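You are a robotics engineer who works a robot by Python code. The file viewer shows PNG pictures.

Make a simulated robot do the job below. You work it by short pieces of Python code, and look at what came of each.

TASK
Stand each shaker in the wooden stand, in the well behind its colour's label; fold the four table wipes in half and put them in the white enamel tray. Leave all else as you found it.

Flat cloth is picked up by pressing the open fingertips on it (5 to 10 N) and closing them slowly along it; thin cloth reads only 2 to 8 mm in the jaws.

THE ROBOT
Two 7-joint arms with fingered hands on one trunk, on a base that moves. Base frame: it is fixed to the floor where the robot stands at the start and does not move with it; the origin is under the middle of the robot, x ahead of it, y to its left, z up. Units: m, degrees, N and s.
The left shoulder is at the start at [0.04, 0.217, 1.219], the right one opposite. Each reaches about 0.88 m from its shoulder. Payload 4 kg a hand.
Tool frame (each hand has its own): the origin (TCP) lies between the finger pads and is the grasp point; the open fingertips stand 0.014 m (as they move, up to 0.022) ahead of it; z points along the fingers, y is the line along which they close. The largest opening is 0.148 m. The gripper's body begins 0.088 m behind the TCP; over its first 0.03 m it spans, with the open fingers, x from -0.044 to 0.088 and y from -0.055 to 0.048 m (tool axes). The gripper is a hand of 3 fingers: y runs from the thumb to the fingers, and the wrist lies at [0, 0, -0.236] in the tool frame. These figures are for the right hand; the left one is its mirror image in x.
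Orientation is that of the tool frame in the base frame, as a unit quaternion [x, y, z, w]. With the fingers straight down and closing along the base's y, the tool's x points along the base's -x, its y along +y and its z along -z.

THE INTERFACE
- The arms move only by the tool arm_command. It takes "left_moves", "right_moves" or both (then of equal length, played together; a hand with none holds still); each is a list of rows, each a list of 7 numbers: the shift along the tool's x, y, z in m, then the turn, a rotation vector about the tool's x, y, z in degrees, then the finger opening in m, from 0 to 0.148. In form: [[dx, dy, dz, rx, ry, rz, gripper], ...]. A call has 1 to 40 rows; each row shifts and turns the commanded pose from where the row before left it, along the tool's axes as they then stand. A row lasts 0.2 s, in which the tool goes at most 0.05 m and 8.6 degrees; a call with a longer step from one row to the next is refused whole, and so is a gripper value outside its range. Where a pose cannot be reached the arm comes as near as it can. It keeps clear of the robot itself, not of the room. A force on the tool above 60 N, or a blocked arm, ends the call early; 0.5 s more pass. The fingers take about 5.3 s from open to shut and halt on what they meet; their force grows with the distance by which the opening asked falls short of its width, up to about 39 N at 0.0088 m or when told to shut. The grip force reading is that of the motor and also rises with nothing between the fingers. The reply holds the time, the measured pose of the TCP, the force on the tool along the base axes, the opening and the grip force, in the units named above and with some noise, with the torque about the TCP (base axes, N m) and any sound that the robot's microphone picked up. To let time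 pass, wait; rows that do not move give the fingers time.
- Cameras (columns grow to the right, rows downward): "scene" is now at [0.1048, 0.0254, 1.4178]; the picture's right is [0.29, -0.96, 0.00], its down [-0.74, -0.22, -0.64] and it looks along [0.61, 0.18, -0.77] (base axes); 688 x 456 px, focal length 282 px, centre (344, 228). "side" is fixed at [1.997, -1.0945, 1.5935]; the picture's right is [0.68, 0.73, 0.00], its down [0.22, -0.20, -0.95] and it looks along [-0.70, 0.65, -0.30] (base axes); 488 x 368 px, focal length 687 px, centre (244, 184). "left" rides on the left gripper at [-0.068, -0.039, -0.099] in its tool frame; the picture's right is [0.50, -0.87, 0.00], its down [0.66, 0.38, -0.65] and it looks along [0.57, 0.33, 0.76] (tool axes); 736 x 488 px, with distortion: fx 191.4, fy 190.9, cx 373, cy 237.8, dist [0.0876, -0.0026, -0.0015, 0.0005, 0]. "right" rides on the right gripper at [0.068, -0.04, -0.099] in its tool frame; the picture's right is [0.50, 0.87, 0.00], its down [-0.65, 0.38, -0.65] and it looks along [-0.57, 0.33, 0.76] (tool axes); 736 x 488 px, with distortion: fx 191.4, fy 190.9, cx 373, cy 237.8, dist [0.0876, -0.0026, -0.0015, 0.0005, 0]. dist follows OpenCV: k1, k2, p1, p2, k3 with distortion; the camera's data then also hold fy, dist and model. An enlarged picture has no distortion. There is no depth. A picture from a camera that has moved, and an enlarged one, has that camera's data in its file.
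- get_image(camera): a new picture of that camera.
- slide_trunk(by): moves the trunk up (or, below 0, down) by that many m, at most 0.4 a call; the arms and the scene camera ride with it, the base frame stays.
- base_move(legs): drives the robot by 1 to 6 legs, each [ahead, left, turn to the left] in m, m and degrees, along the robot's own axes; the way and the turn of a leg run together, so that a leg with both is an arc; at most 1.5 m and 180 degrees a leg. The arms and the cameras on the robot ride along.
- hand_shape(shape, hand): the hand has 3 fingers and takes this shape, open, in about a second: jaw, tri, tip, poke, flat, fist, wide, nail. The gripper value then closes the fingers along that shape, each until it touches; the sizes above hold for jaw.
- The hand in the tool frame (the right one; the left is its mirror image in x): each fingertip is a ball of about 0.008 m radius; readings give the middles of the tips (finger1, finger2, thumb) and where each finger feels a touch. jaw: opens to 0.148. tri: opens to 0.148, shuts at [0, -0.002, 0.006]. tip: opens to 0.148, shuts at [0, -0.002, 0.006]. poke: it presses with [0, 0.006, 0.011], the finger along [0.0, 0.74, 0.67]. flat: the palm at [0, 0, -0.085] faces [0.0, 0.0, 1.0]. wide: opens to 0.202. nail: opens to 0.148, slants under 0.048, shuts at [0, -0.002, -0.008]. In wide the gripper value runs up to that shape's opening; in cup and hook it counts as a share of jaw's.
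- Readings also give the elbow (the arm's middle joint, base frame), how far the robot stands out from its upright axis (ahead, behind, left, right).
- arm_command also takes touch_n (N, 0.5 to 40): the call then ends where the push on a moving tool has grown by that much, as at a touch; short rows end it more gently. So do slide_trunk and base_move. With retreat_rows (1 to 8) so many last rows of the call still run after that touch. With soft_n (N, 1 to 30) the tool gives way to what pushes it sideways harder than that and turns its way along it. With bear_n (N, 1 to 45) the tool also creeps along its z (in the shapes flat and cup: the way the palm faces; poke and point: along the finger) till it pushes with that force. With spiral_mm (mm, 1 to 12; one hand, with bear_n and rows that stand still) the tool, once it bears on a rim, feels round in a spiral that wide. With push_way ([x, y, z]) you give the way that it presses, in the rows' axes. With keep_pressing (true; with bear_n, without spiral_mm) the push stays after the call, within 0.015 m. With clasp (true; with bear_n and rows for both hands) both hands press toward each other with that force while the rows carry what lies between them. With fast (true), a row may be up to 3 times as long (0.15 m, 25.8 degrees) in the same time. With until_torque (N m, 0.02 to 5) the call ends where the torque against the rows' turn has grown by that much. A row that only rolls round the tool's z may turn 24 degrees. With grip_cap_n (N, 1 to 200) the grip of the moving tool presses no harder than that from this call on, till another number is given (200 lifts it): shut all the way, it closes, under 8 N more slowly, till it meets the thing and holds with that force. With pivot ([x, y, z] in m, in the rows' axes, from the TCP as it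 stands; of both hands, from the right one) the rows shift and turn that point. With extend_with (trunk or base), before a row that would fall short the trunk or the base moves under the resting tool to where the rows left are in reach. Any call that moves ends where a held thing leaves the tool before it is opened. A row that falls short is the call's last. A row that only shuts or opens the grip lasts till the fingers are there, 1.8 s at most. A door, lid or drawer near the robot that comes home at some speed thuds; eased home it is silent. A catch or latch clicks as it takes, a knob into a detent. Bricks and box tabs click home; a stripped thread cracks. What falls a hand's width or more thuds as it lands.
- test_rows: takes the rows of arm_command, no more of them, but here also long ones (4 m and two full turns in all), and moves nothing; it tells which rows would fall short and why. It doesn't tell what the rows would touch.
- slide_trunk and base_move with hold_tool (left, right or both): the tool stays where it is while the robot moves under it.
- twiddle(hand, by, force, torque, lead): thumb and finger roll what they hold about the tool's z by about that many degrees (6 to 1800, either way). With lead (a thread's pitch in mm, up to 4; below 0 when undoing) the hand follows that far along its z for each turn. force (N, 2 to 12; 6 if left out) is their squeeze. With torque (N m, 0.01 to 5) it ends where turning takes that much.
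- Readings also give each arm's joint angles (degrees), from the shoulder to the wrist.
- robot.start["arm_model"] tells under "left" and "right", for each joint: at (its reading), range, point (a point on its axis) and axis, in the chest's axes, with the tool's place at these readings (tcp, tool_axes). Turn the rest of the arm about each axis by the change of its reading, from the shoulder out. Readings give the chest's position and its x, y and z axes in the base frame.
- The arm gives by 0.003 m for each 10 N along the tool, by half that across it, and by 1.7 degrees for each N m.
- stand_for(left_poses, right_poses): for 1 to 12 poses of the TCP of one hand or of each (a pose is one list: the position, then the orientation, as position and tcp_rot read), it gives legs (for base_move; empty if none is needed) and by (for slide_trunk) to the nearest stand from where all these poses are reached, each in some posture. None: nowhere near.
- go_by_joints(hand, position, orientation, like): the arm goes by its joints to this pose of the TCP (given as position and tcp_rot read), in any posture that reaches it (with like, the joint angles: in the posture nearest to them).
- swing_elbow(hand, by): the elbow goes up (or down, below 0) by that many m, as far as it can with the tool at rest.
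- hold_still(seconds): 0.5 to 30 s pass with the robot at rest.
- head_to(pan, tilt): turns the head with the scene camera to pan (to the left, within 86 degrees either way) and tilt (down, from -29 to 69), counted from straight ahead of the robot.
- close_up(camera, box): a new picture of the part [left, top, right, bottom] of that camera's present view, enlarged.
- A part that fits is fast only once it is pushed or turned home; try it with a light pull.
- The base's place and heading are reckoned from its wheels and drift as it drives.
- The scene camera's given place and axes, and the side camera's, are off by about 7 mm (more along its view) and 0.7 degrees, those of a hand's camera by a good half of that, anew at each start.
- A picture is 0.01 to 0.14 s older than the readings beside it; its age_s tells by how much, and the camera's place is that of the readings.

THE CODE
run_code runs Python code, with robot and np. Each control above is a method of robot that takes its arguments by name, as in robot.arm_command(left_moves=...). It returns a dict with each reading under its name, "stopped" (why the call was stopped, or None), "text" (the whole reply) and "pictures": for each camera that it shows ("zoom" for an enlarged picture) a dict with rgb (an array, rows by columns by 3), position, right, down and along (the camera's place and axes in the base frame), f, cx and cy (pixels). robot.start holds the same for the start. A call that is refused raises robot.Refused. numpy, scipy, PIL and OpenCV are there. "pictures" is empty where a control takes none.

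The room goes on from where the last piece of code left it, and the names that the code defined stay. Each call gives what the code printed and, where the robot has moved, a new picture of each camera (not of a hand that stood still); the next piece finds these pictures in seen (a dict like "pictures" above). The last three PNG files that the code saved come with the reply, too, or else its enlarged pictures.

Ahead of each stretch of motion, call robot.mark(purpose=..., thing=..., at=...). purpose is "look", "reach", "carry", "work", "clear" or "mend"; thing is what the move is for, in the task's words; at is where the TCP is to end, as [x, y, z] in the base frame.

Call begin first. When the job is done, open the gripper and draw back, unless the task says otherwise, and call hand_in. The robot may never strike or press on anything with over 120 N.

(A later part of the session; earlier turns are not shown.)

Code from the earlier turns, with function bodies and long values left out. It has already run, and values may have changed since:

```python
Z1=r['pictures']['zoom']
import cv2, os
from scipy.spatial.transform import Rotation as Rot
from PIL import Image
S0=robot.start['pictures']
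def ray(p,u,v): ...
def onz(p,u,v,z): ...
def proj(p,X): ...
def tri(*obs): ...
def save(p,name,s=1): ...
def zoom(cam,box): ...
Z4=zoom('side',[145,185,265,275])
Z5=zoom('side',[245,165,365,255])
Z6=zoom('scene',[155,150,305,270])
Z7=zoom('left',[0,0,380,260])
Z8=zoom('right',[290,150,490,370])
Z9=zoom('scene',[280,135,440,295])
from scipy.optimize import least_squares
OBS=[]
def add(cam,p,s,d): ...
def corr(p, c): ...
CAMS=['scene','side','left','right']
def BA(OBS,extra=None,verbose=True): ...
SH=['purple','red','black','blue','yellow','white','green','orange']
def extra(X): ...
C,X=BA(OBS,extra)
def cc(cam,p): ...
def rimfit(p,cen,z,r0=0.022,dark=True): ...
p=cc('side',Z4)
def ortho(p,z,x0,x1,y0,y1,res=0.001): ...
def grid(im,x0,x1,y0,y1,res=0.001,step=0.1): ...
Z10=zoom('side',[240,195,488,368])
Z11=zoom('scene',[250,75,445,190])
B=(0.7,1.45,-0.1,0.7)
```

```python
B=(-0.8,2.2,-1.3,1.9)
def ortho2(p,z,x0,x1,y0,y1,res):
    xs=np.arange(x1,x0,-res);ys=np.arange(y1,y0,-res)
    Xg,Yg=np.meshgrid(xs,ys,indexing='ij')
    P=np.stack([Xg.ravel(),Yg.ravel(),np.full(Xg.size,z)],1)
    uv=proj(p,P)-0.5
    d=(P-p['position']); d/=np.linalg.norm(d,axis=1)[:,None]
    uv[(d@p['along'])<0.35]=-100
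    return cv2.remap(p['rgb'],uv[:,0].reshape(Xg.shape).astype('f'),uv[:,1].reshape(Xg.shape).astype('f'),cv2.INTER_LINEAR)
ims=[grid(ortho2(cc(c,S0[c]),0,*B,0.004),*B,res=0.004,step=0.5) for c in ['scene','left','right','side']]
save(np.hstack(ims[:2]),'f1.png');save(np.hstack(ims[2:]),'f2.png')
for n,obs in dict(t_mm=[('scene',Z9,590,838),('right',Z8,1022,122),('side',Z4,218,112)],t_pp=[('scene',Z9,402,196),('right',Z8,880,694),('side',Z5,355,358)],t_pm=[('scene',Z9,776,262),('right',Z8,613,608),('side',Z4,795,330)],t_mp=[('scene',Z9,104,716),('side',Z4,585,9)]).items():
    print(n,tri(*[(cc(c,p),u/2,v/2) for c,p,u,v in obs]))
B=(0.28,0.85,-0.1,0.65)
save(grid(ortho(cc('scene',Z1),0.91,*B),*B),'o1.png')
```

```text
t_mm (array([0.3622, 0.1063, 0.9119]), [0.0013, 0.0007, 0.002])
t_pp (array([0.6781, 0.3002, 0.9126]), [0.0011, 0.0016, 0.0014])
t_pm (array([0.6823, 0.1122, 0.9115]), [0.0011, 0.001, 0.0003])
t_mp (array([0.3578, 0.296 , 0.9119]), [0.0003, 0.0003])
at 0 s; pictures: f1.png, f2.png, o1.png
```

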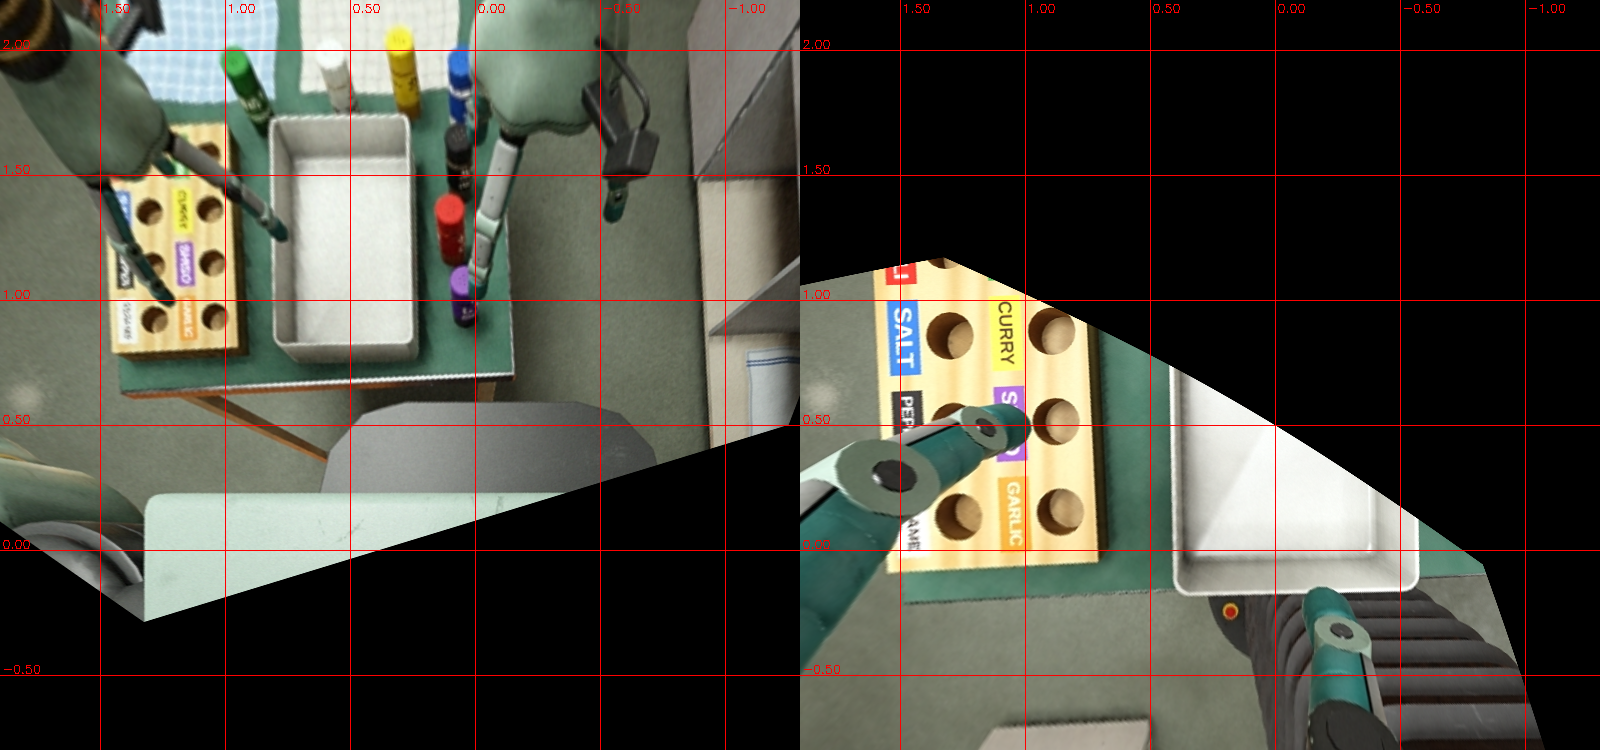

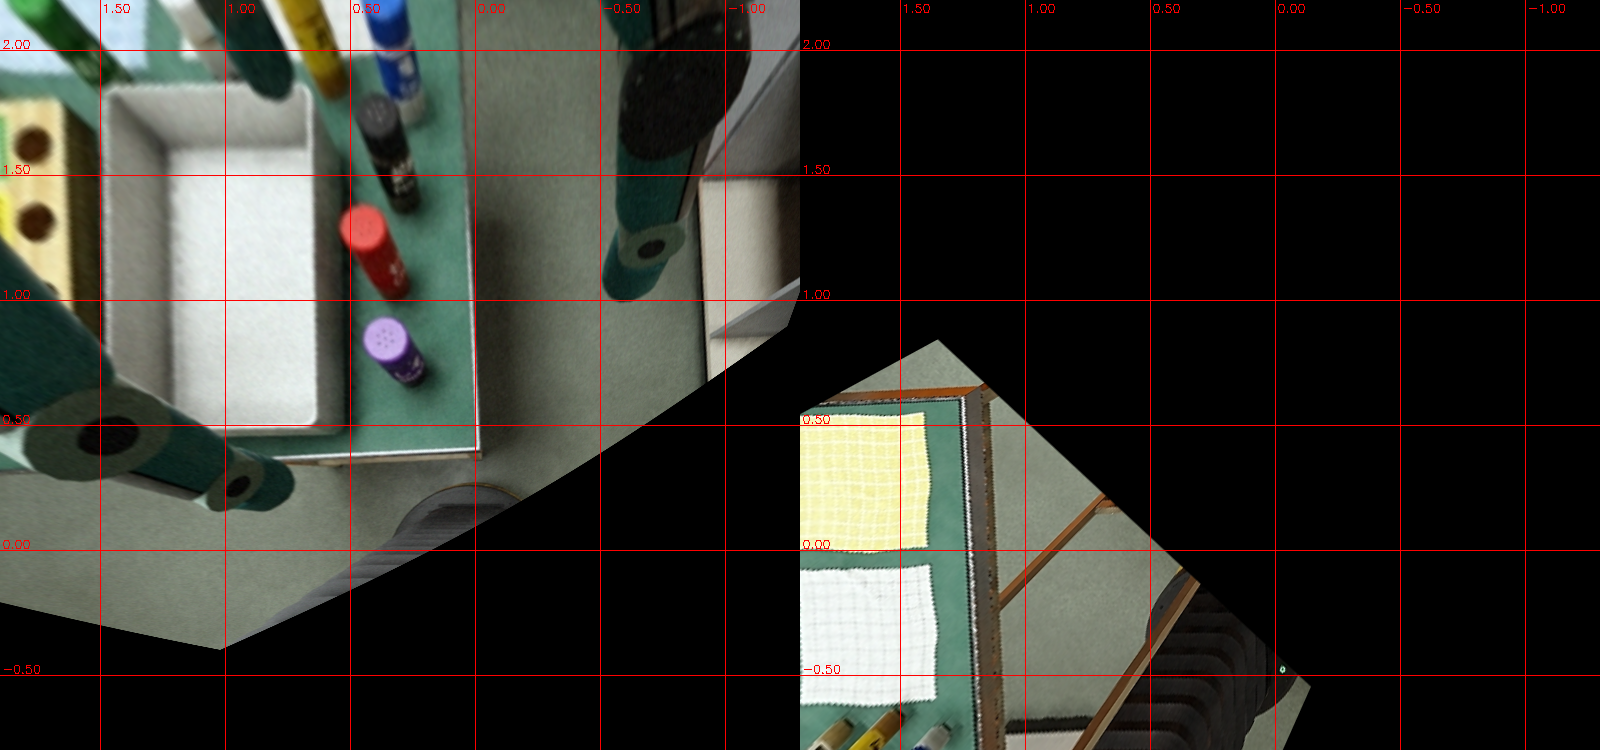

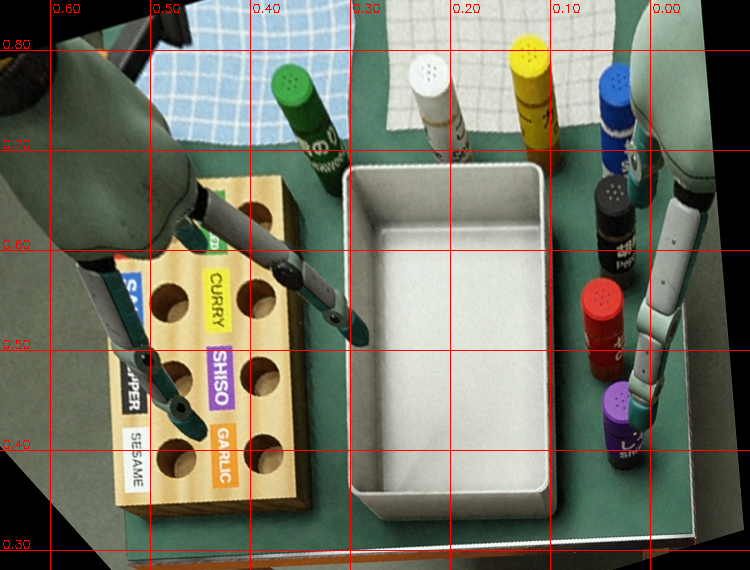

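```python
Za=zoom('side',[0,40,260,368]); Zb=zoom('right',[330,0,736,200]); Zc=zoom('left',[400,60,736,420])
save(Za,'a.png',2);save(Zb,'b.png',1.5);save(Zc,'c.png',1.5)
p=cc('scene',S0['scene'])
for uv in [(180,120),(100,178),(50,215),(235,130),(340,130),(520,125),(600,128),(548,225),(590,400)]:
    print(uv,onz(p,*uv,0))
for z in (1.0,1.05,1.1):
    print(z,[onz(p,u,v,z)[:2] for u,v in [(230,372),(290,322),(330,322),(440,355),(500,385),(545,452)]])
```

```text
(180, 120) [2.0605 2.2827 0.    ]
(100, 178) [1.1576 2.3235 0.    ]
(50, 215) [0.7504 2.3352 0.    ]
(235, 130) [2.0559 1.6785 0.    ]
(340, 130) [2.3317 0.7488 0.    ]
(520, 125) [ 2.8913 -0.8373  0.    ]
(600, 128) [ 3.0441 -1.5343  0.    ]
(548, 225) [ 1.6327 -0.9062  0.    ]
(590, 400) [ 0.6024 -0.9332 -0.    ]
1.0 [array([0.1383, 0.1971]), array([0.2264, 0.1469]), array([0.2442, 0.0885]), array([ 0.2444, -0.0757]), array([ 0.2291, -0.155 ]), array([ 0.1706, -0.2021])]
1.05 [array([0.133 , 0.1759]), array([0.2107, 0.1317]), array([0.2263, 0.0802]), array([ 0.2265, -0.0646]), array([ 0.2131, -0.1345]), array([ 0.1615, -0.1761])]
1.1 [array([0.1277, 0.1546]), array([0.195 , 0.1164]), array([0.2085, 0.0718]), array([ 0.2087, -0.0536]), array([ 0.197 , -0.1141]), array([ 0.1524, -0.1501])]
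at 0 s; pictures: a.png, b.png, c.png
```

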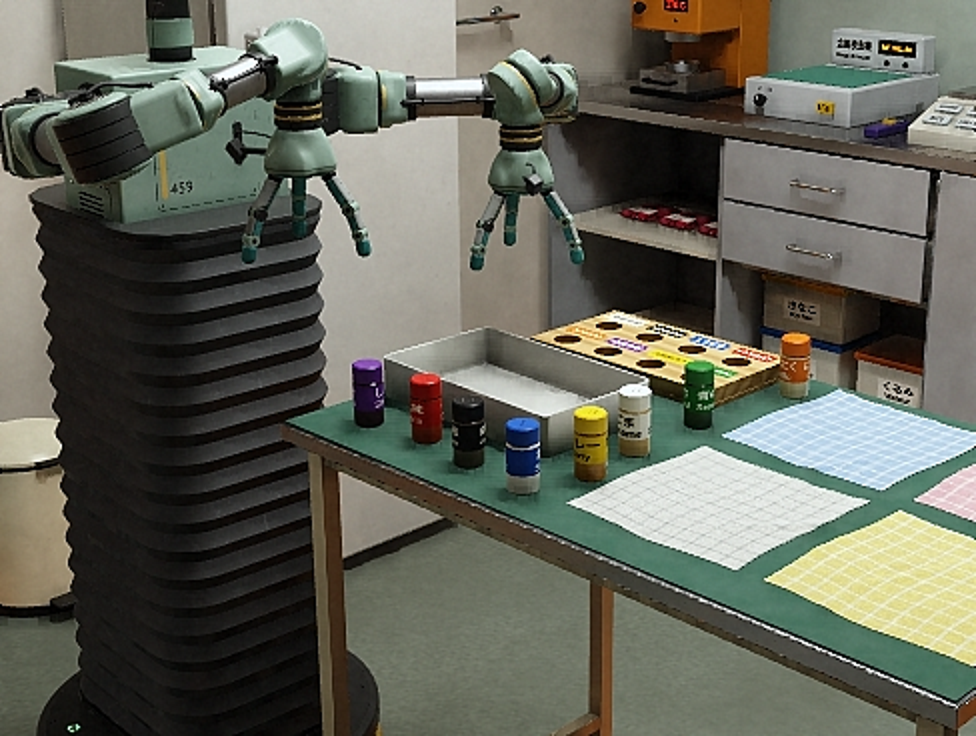

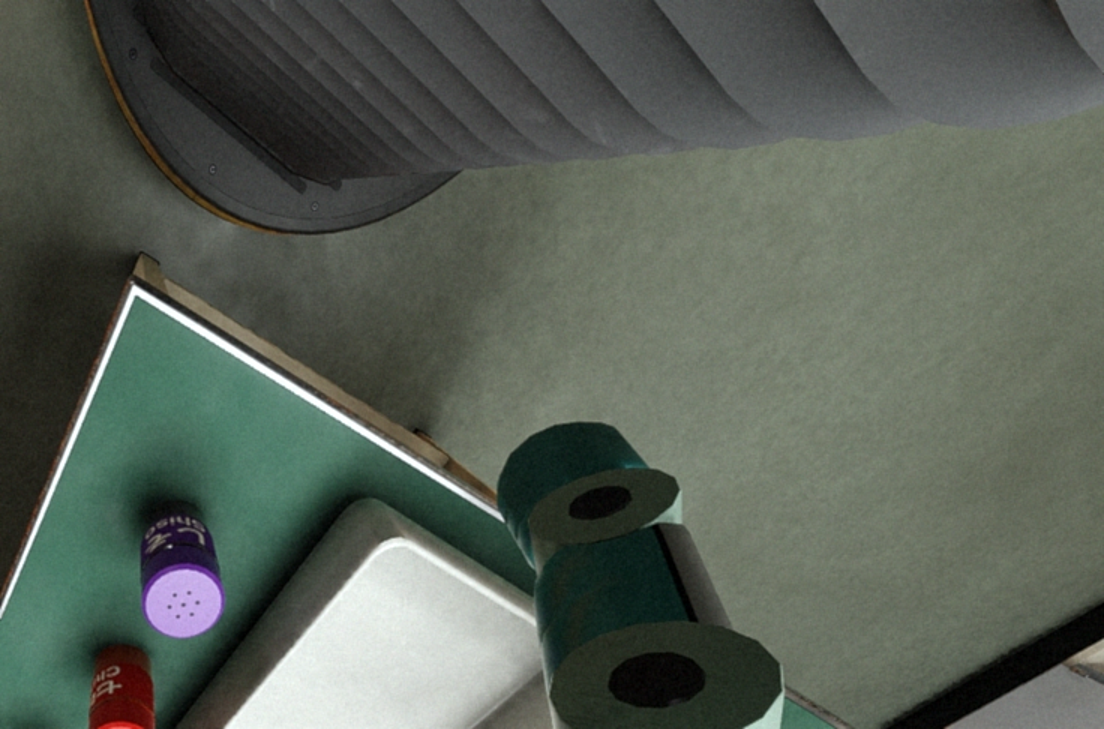

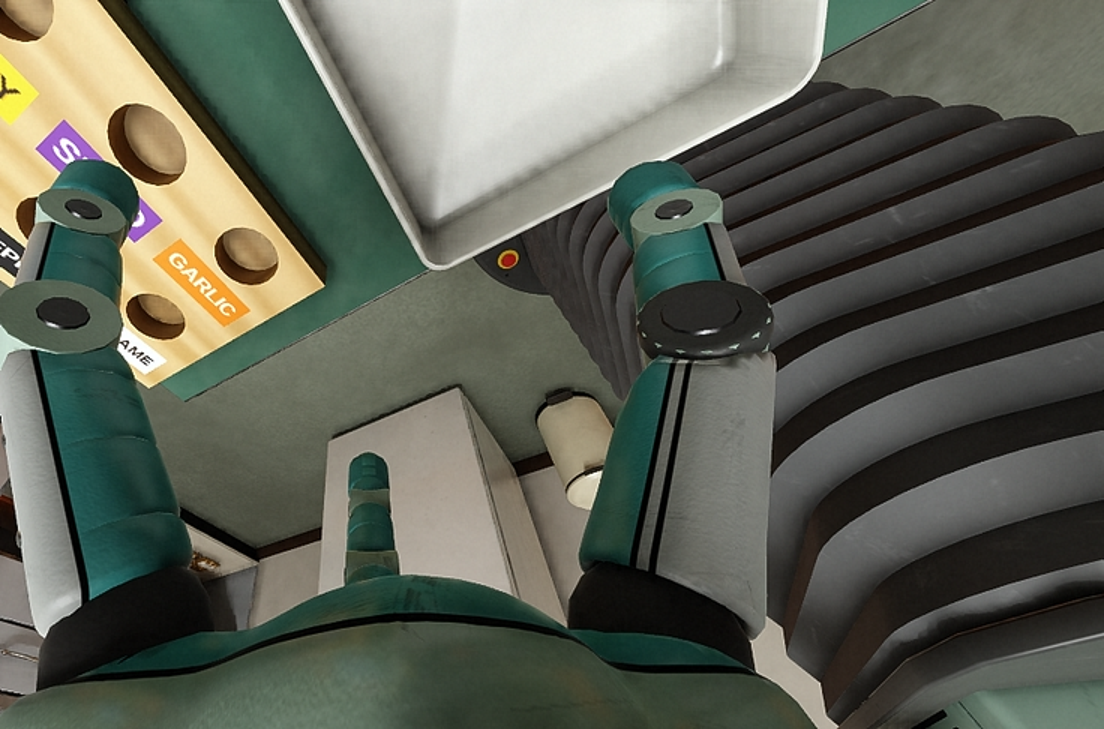

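```python
AM=robot.start['arm_model']
def fk(hand,q,full=False):
    m=AM[hand]; R=np.eye(3); t=np.zeros(3); pts=[]
    for i in range(7):
        a=np.array(m['axis'][i]);a/=np.linalg.norm(a); p=np.array(m['point'][i])
        pts.append(R@p+t)
        Ri=Rot.from_rotvec(a*np.radians(q[i]-m['at'][i])).as_matrix()
        t=R@(p-Ri@p)+t; R=R@Ri
    P=R@np.array(m['tcp'])+t; Rt=R@np.array(m['tool_axes']).T
    return (P,Rt,pts) if full else (P,Rt)
def Rdown(yaw): return Rot.from_euler('z',yaw,degrees=True).as_matrix()@np.diag([-1.,1,-1])
def ik(hand,P,R,base,chz=1.2178,q0=None):
    Rb=Rot.from_euler('z',base[2],degrees=True).as_matrix(); c=np.array([base[0],base[1],chz])+Rb@[0.003,0,0]
    Pl=Rb.T@(np.array(P)-c); Rl=Rb.T@R
    rg=np.array(AM[hand]['range']); q0=np.array(AM[hand]['at']) if q0 is None else np.array(q0)
    def f(q):
        p,r=fk(hand,q); return np.r_[(p-Pl)*1000,Rot.from_matrix(r@Rl.T).as_rotvec()*200,(q-q0)*0.002]
    s=least_squares(f,np.clip(q0,rg[:,0]+1,rg[:,1]-1),bounds=(rg[:,0],rg[:,1]))
    return s.x,np.linalg.norm(s.fun[:6])
p=cc('scene',Z1)
print([onz(p,u,v,0.853) for u,v in [(18,304),(626,448)]])
W={k:X['w_'+k][:2].copy() for k in ['garlic','shiso','curry','sesame','salt','chilli']}
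W['pepper']=(W['sesame']+W['salt'])/2; W['seaweed']=W['curry']+(W['curry']-W['garlic'])/2
WELL=dict(purple='shiso',red='chilli',black='pepper',blue='salt',yellow='curry',white='sesame',green='seaweed',orange='garlic')
base=(0.035,0.10,-45)
for yaw in (0,-45):
  for k in SH:
    q,e=ik('left',[*X[k][:2],0.91],Rdown(yaw),base); q2,e2=ik('left',[*W[WELL[k]],0.96],Rdown(yaw),base)
    print(yaw,k,np.round(q),round(e,1),np.round(q2),round(e2,1))
```

```text
[array([0.3046, 0.5769, 0.853 ]), array([ 0.3372, -0.0525,  0.853 ])]
0 purple [  57.   53.  -66.  137. -150.  126.  -11.] 0.0 [  95.  130.  -97.  130. -130.  110.  -81.] 0.0
0 red [  62.   63.  -70.  123. -140.  113.  -25.] 0.0 [  91.  113.  -95.   83. -122.  104. -108.] 0.0
0 black [  67.   61.  -72.  101. -136.  110.  -43.] 0.0 [  93.  138.  -95.  117. -128.  108. -100.] 0.0
0 blue [  73.   54.  -74.   72. -134.  108.  -63.] 0.0 [  93.  126.  -95.  102. -126.  106. -102.] 0.0
0 yellow [  72.   63.  -75.   71. -130.  104.  -71.] 0.0 [  93.  119.  -96.  113. -126.  107.  -84.] 0.0
0 white [  70.   77.  -79.   80. -123.   98.  -72.] 0.0 [  59.  147. -101.  130. -103.   61.  -83.] 0.0
0 green [  75.   90.  -90.   79. -114.   90.  -83.] 0.0 [  90.  108.  -94.   94. -123.  103.  -91.] 0.0
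0 orange [  78.   94. -100.   47. -100.   88. -120.] 0.0 [  96.  142.  -97.  144. -132.  112.  -80.] 0.0
-45 purple [  66.   55.  -78.  137. -144.  116.  -49.] 0.0 [  87.  129.  -95.  130. -124.  101. -121.] 0.0
-45 red [  69.   64.  -79.  123. -136.  107.  -66.] 0.0 [  86.  113.  -93.   83. -119.  101. -151.] 0.0
-45 black [  72.   62.  -79.  101. -132.  105.  -85.] 0.0 [  87.  138.  -95.  118. -122.  100. -141.] 0.0
-45 blue [  76.   55.  -80.   72. -129.  104. -106.] 0.0 [  87.  125.  -94.  102. -120.  100. -144.] 0.0
-45 yellow [  75.   63.  -80.   71. -126.  102. -114.] 0.0 [  86.  119.  -93.  113. -122.  101. -127.] 0.0
-45 white [  73.   77.  -82.   80. -122.   97. -116.] 0.0 [  59.  147. -101.  130. -103.   61. -128.] 0.0
-45 green [  75.   90.  -90.   79. -114.   90. -128.] 0.0 [  85.  108.  -91.   94. -120.  101. -135.] 0.0
-45 orange [  77.   94. -100.   47. -100.   88. -165.] 0.0 [  87.  141.  -96.  144. -126.  101. -118.] 0.0
at 0 s; pictures: none, as the robot has not moved
```

```python
ST=dict(robot.start)
def upd(r):
    global ST
    ST={**ST,**{k:v for k,v in r.items() if k!='pictures'}}
    return r
def pose(h): return np.array(ST[h+'_position'],float),Rot.from_quat(ST[h+'_tcp_rot']).as_matrix()
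def show(r,h=('left',)):
    s='t=%s stopped=%s base=%s'%(r.get('time'),r.get('stopped'),r.get('robot x, y, heading'))
    for k in h:
        P,R=pose(k); yaw=np.degrees(np.arctan2(-R[1,0],-R[0,0]))
        s+='\n %s P=%s yaw=%.1f z=%s F=%s M=%s w=%s gf=%s q=%s el=%s'%(k,P,yaw,np.round(R[:,2],3),r.get(k+'_ft_force'),r.get(k+'_moment'),r.get(k+'_grip_width'),r.get(k+'_finger_force'),r.get(k+'_joint angles'),r.get(k+'_elbow'))
    print(s)
def rounded(pts,rad):
    pts=[np.array(p,float) for p in pts]; out=[pts[0]]
    if np.isscalar(rad): rad=[rad]*len(pts)
    for i in range(1,len(pts)-1):
        a,b,c=pts[i-1],pts[i],pts[i+1]; la=np.linalg.norm(a-b); lc=np.linalg.norm(c-b)
        ra=min(rad[i],la*(0.5 if i>1 else 0.95)); rc=min(rad[i],lc*(0.5 if i<len(pts)-2 else 0.95))
        p0=b+(a-b)/max(la,1e-9)*ra; p2=b+(c-b)/max(lc,1e-9)*rc
        for t in np.linspace(0,1,12): out.append((1-t)**2*p0+2*t*(1-t)*b+t*t*p2)
    out.append(pts[-1]); return np.array(out)
def profile(L,vmax,n=None,ramp=2):
    def w(n): 
        i=np.arange(n); return np.minimum(1,np.minimum((i+1)/(ramp+1),(n-i)/(ramp+1)))
    m=1
    while L*w(m).max()/w(m).sum()>vmax: m+=1
    if n: m=max(m,n)
    return np.cumsum(w(m))/w(m).sum()
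def sample(pts,rad=0.04,vmax=0.042,n=None,ramp=2):
    c=rounded(pts,rad); s=np.r_[0,np.cumsum(np.linalg.norm(np.diff(c,axis=0),axis=1))]
    u=profile(s[-1],vmax,n,ramp)
    return np.stack([np.interp(u*s[-1],s,c[:,k]) for k in range(3)],1),u
def slerp(R0,R1,u): return R0@Rot.from_rotvec(Rot.from_matrix(R0.T@R1).as_rotvec()*u).as_matrix()
def torows(P0,R0,Ps,Rs,gs):
    rows=[]
    for P,R,g in zip(Ps,Rs,gs):
        rows.append([*map(float,R0.T@(P-P0)),*map(float,np.degrees(Rot.from_matrix(R0.T@R).as_rotvec())),float(g)]); P0,R0=P,R
    return rows
def plan(h,pts,R1=None,g=None,rad=0.04,vmax=0.042,n=None,ur=(0,1),ramp=2):
    P0,R0=pose(h); R1=R0 if R1 is None else R1
    ang=np.degrees(np.linalg.norm(Rot.from_matrix(R0.T@R1).as_rotvec()))
    n=max(n or 1,len(profile(ang/(ur[1]-ur[0]),7.5,None,ramp)))
    Ps,u=sample([P0]+list(pts),rad,vmax,n,ramp)
    Rs=[slerp(R0,R1,np.clip((t-ur[0])/(ur[1]-ur[0]),0,1)) for t in u]
    gs=[g(t) for t in u] if callable(g) else [g]*len(u)
    return torows(P0,R0,Ps,Rs,gs)
def cmd(**kw): return upd(robot.arm_command(**kw))
def leg(x,y,th):
    bx,by,bh=ST['robot x, y, heading']; d=Rot.from_euler('z',-bh,degrees=True).apply([x-bx,y-by,0]); t=(th-bh+180)%360-180
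    a=np.radians(t); v=Rot.from_euler('z',-a/2).apply(d)/(np.sinc(a/2/np.pi))
    return [float(v[0]),float(v[1]),float(t)]
base=(0.045,0.072,-38)
for k in SH:
    q,e=ik('left',[*X[k][:2],0.91],Rdown(-20),base); q2,e2=ik('left',[*W[WELL[k]],0.96],Rdown(0),base)
    print(k,np.round(q),round(e,1),np.round(q2),round(e2,1))
robot.mark(purpose='reach',thing='shakers',at=[0.565,0.06,1.037])
L=leg(*base);print(L)
r=upd(robot.base_move(legs=[L])); show(r,('left','right')); print(r['text'])
```

```text
purple [  62.   49.  -73.  137. -148.  123.  -31.] 0.0 [  93.  123.  -97.  128. -128.  107.  -81.] 0.0
red [  66.   58.  -75.  122. -140.  113.  -47.] 0.0 [  87.  105.  -93.   80. -120.  102. -109.] 0.0
black [  71.   55.  -76.  100. -136.  110.  -64.] 0.0 [  92.  130.  -95.  115. -127.  107. -101.] 0.0
blue [  76.   48.  -78.   70. -133.  107.  -84.] 0.0 [  91.  118.  -95.  100. -124.  105. -103.] 0.0
yellow [  75.   56.  -78.   69. -130.  104.  -93.] 0.0 [  91.  112.  -95.  111. -124.  104.  -85.] 0.0
white [  72.   70.  -79.   78. -126.  101.  -95.] 0.0 [  92.  143.  -95.  128. -128.  108. -102.] 0.0
green [  72.   83.  -84.   77. -117.   94. -107.] 0.0 [  85.  101.  -91.   92. -121.  102.  -92.] 0.0
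orange [  68.   85.  -85.   42. -107.   93. -144.] 0.0 [  95.  135.  -97.  142. -131.  110.  -80.] 0.0
[0.018202427739994934, 0.08135235273728696, -38.0]
t=2.3 stopped=None base=[0.0438, 0.0709, -37.5]
 left P=[0.5631 0.0633 1.0376] yaw=-37.6 z=[-0.003 -0.001 -1.   ] F=[0.1, -0.2, -0.3] M=[0.03, 0.01, 0.0] w=0.1478 gf=0.1 q=[88.5, 61.7, -76.5, 118.3, -129.3, 125.9, -77.4] el=[0.551, 0.339, 1.22]
 right P=[ 0.3272 -0.1849  1.1035] yaw=-37.6 z=[-0.004  0.001 -1.   ] F=[0.8, -1.3, 0.2] M=[0.22, 0.13, 0.01] w=0.1478 gf=0.0 q=[97.8, 17.6, -75.0, 114.6, -121.8, 128.4, 143.6] el=[0.17, -0.407, 1.274]
time: 2.3
left_position: [0.5631, 0.0633, 1.0376]
left_tcp_rot: [0.322, 0.947, -0.001, -0.001]
left_ft_force: [0.1, -0.2, -0.3]
left_moment: [0.03, 0.01, 0.0]
left_grip_width: 0.1478
left_finger_force: 0.1
left_shape: jaw
left_fingertips: [[-0.0716, 0.0409, 0.0061], [0.0711, 0.0404, 0.0064], [-0.0001, -0.082, 0.0061]]
left_joint angles: [88.5, 61.7, -76.5, 118.3, -129.3, 125.9, -77.4]
left_elbow: [0.551, 0.339, 1.22]
right_position: [0.3272, -0.1849, 1.1035]
right_tcp_rot: [0.322, 0.947, 0.0, -0.002]
right_ft_force: [0.8, -1.3, 0.2]
right_moment: [0.22, 0.13, 0.01]
right_grip_width: 0.1478
right_finger_force: 0.0
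right_shape: jaw
right_fingertips: [[0.0714, 0.0405, 0.006], [-0.071, 0.0412, 0.0057], [-0.0001, -0.0821, 0.0065]]
right_joint angles: [97.8, 17.6, -75.0, 114.6, -121.8, 128.4, 143.6]
right_elbow: [0.17, -0.407, 1.274]
trunk travel left (down, up): [-0.389, 0.117]
robot x, y, heading: [0.0438, 0.0709, -37.5]
stands out: [0.51, 0.28, 0.6, 0.36]
chest position: [0.0464, 0.0674, 1.2178]
chest axes: [[0.7924, -0.61, -0.004], [0.61, 0.7924, -0.001], [0.0037, -0.0016, 1.0]]
head pan, tilt: [16.6, 50.0]
at 2 s; pictures: scene, right, left, side
```

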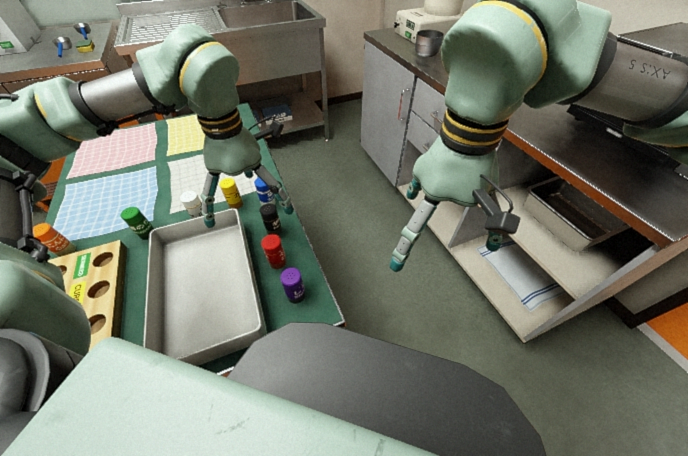

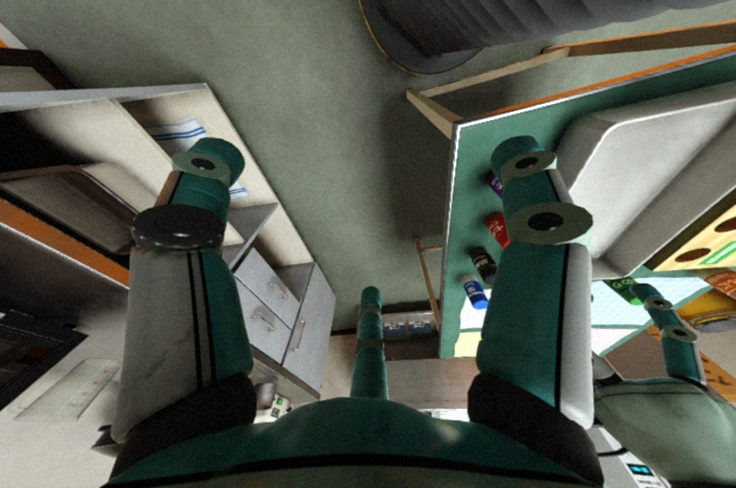

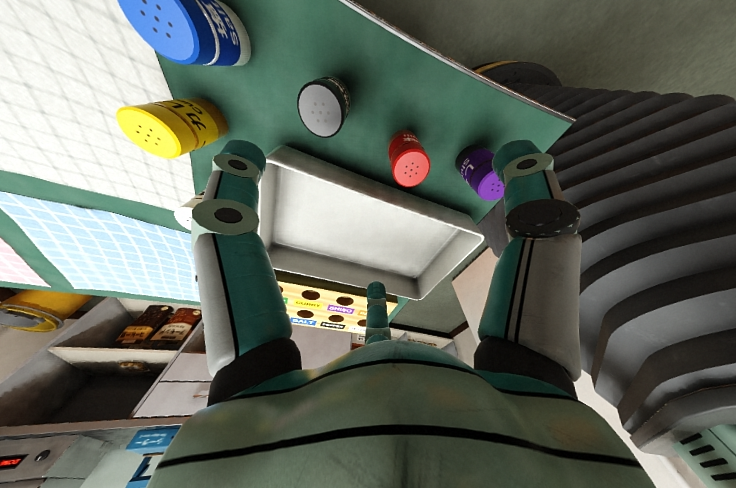

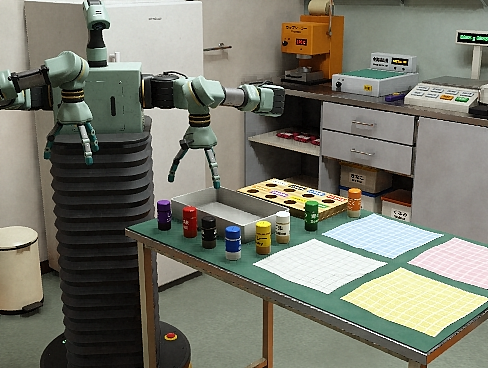

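```python
S1=dict(seen)
Y1=zoom('left',[280,60,520,220]); Y2=zoom('left',[100,0,360,175]); Y3=zoom('scene',[25,165,315,355]); Y4=zoom('left',[270,260,410,350])
def mark(p,cam,names,s=2,Xd=None):
    im=np.array(Image.fromarray(p['rgb']).resize((p['rgb'].shape[1]*s,p['rgb'].shape[0]*s),Image.BICUBIC))
    for n in names:
        P=(Xd or X)[n] if isinstance(n,str) else n
        if (P-p['position'])@p['along']<0.01: continue
        u,v=proj(cc(cam,p),P)[0]*s
        if 0<=u<im.shape[1] and 0<=v<im.shape[0]: cv2.drawMarker(im,(int(u),int(v)),(0,255,255),cv2.MARKER_CROSS,9,1)
    return im
save(mark(Y1,'left',X),'a.png');save(mark(Y2,'left',X),'b.png');save(mark(Y3,'scene',X),'c.png')
```

```text
at 2 s; pictures: a.png, b.png, c.png
```

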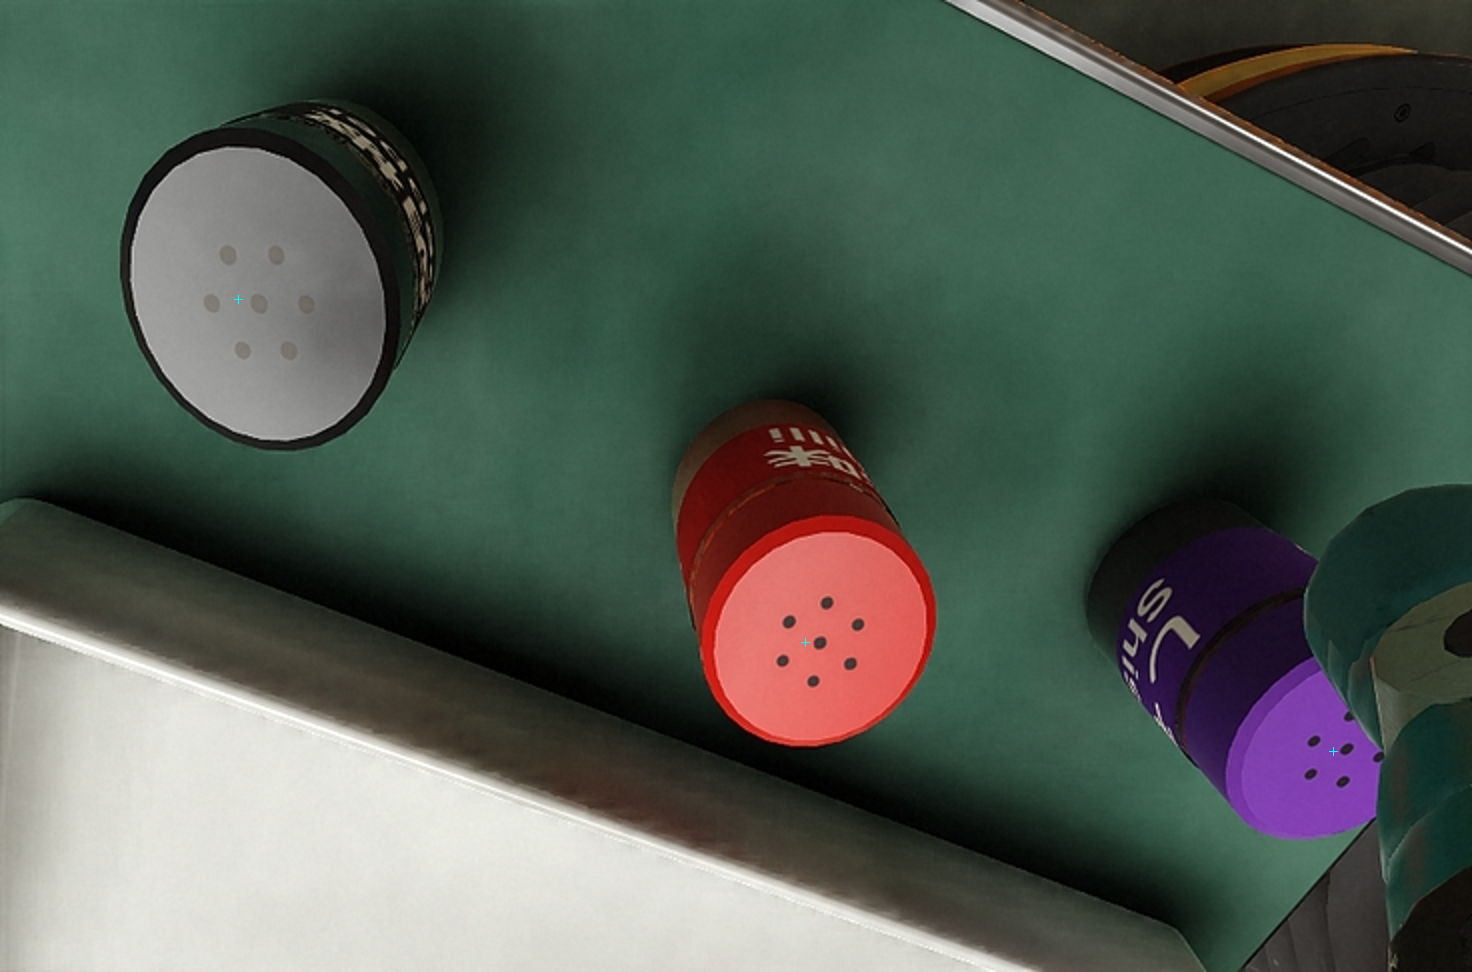

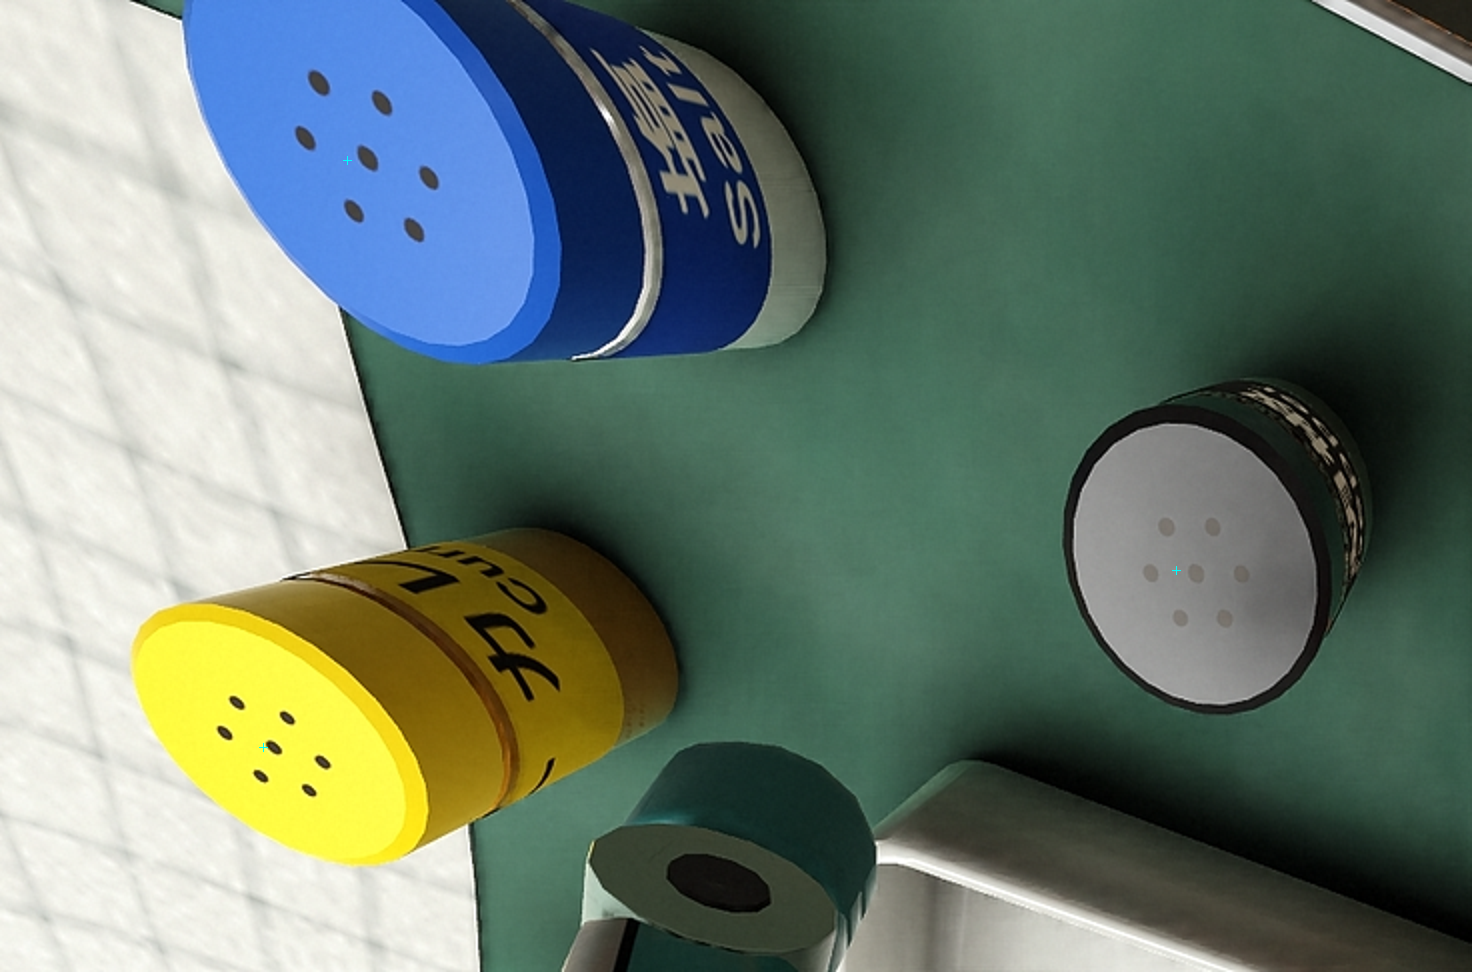

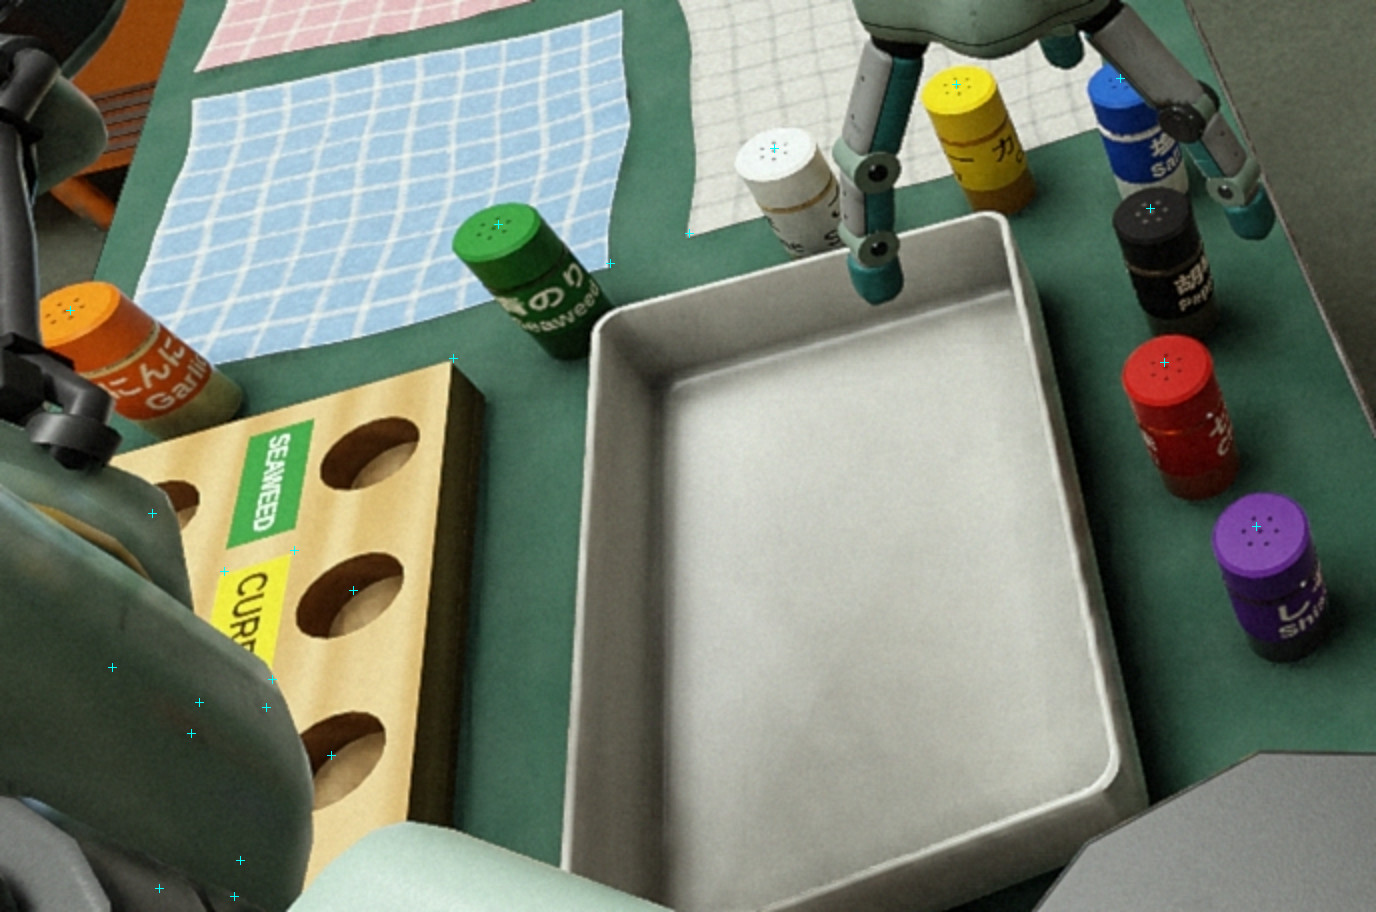

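```python
for o in OBS: o[1]['stand']=0
def adds(cam,p,s,d,stand=1):
    p['stand']=stand; add(cam,p,s,d)
adds('left',Y1,2,dict(black=(259.5,303.5),red=(820,643),purple=(1346.5,749)))
adds('left',Y2,2,dict(blue=(367.5,157.5),yellow=(274,747)))
adds('scene',Y3,2,dict(orange=(70,312),green=(496,229),white=(776,152),yellow=(957,87),black=(1152,211),red=(1167,367),purple=(1261,531),st_pm=(451,362),blue_c_mm=(608,266),white_c_mp=(686,236),w_seaweed=(370,454),w_curry=(350,595),cu_pm=(293,554)))
def drift(p,d):
    R=Rot.from_euler('z',d[2]).as_matrix(); q=dict(p); q['position']=R@p['position']+[d[0],d[1],0]
    for k in('right','down','along'): q[k]=R@p[k]
    return q
def BA2(OBS,extra=None,ref=1,verbose=True):
    vkey=lambda o:(o[0],)+tuple(np.round(o[1]['position']/0.003).astype(int)) if 'vid' not in o[1] else o[1]['vid']
    names=sorted({o[2] for o in OBS if len({vkey(q) for q in OBS if q[2]==o[2]})>1})
    X0=np.array([X[n] if n in X else tri(*[(cc(o[0],o[1]),o[3],o[4]) for o in OBS if o[2]==n])[0] for n in names])
    ob=[o for o in OBS if o[2] in names]
    views=sorted({vkey(o) for o in ob},key=str); stands=sorted({o[1]['stand'] for o in ob}-{ref})
    groups={}
    for o in ob: groups.setdefault(id(o[1]),[]).append(o)
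    G=[(g[0][0],g[0][1],views.index(vkey(g[0])),[names.index(o[2]) for o in g],np.array([[o[3],o[4]] for o in g])) for g in groups.values()]
    n1=24+3*len(stands); n2=n1+6*len(views)
    def f(x):
        Cc=x[:24].reshape(4,6); D=x[24:n1].reshape(-1,3); V=x[n1:n2].reshape(-1,6); XX=x[n2:].reshape(-1,3); r=[]
        for cam,p,vi,idx,uv in G:
            q=corr(p,Cc[CAMS.index(cam)]+V[vi])
            if p['stand']!=ref: q=drift(q,D[stands.index(p['stand'])])
            r.append(((proj(q,XX[idx])-uv)/0.7).ravel())
        r.append((Cc/np.array([[.006]*3+[.009]*3]*2+[[.003]*3+[.005]*3]*2)).ravel())
        r.append((D/[0.004,0.004,0.008]).ravel()); r.append((V/([0.0005]*3+[0.0015]*3)).ravel())
        if extra: r.append(np.array(extra(dict(zip(names,XX)))))
        return np.concatenate(r)
    s=least_squares(f,np.r_[np.zeros(n2),X0.ravel()],loss='soft_l1',x_scale=0.01,max_nfev=25)
    Cn={c:s.x[6*i:6*i+6] for i,c in enumerate(CAMS)}; Xn=dict(zip(names,s.x[n2:].reshape(-1,3))); D=dict(zip(stands,s.x[24:n1].reshape(-1,3)))
    if verbose:
        for c in Cn: print(c,np.round(Cn[c][:3]*1000,1),np.round(np.degrees(Cn[c][3:]),2))
        print('drift',D)
        ob2=[o for g in groups.values() for o in g]; r=s.fun[:2*len(ob2)].reshape(-1,2)*0.7
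        print('rms',np.sqrt((r**2).mean()),[(o[0],o[2],np.round(e,1)) for o,e in zip(ob2,r) if np.abs(e).max()>1.5])
    return Cn,Xn,D
C,X,DR=BA2(OBS,extra)
for k in X:
    if k in SH or k.startswith('w_'): print(k,X[k])
```

```text
scene [  0.8   5.2 -10. ] [-0.02 -0.27 -0.09]
side [-0.   1.7  1.3] [-0.06 -0.01  0.07]
left [-3.1  0.6 -3.8] [ 0.05  0.07 -0.08]
right [1.6 1.2 3.6] [-0.02 -0.05  0.18]
drift {0: array([-0.0015, -0.0009, -0.0011])}
rms 0.46947686575776765 [('side', 'st_mm', array([-0.1, -1.7])), ('side', 'st_mp', array([ 1.7, -0.4])), ('side', 'sh_pm', array([-2.2, -0.1])), ('scene', 'blue', array([2. , 0.6])), ('scene', 'purple', array([2.1, 0.2])), ('left', 'st_mp', array([1.6, 0. ]))]
black [0.6268 0.0355 0.9378]
blue [0.7317 0.0315 0.9376]
green [0.7323 0.3417 0.9374]
orange [0.7448 0.5249 0.9372]
purple [0.4307 0.0285 0.9372]
red [0.5283 0.0478 0.9378]
w_chilli [0.6543 0.5099 0.8823]
w_curry [0.5764 0.4151 0.8823]
w_garlic [0.413  0.4073 0.8822]
w_salt [0.5721 0.5064 0.8821]
w_seaweed [0.6585 0.4193 0.8821]
w_sesame [0.4085 0.499  0.8822]
w_shiso [0.4946 0.4109 0.8822]
white [0.741  0.2111 0.9375]
yellow [0.7592 0.1167 0.9377]
at 2 s; pictures: none, as the robot has not moved
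```

```python
YAW=-15
P=X['red']
robot.mark(purpose='reach',thing='red shaker',at=[P[0],P[1],0.908])
rows=plan('left',[[P[0],P[1],1.0],[P[0],P[1],0.962]],Rdown(YAW),g=0.064,n=14)
r=cmd(left_moves=rows); show(r); print(r['left_fingertips'])
A=zoom('left',[230,80,520,330]); save(mark(A,'left',X),'a.png')
A2=zoom('side',[140,130,280,270]); save(A2,'b.png',2)
```

```text
t=6.1 stopped=None base=[0.0438, 0.0709, -37.5]
 left P=[0.5274 0.0479 0.9628] yaw=-14.9 z=[-0.    -0.002 -1.   ] F=[-0.2, 0.0, -0.1] M=[0.01, -0.03, 0.0] w=0.0624 gf=0.0 q=[74.1, 58.9, -73.0, 125.1, -136.0, 120.1, -43.6] el=[0.552, 0.326, 1.168]
[[-0.0346, 0.0201, 0.0055], [0.0344, 0.0203, 0.0059], [-0.0003, -0.0409, 0.0058]]
at 6 s; pictures: scene, left, side, a.png, b.png
```

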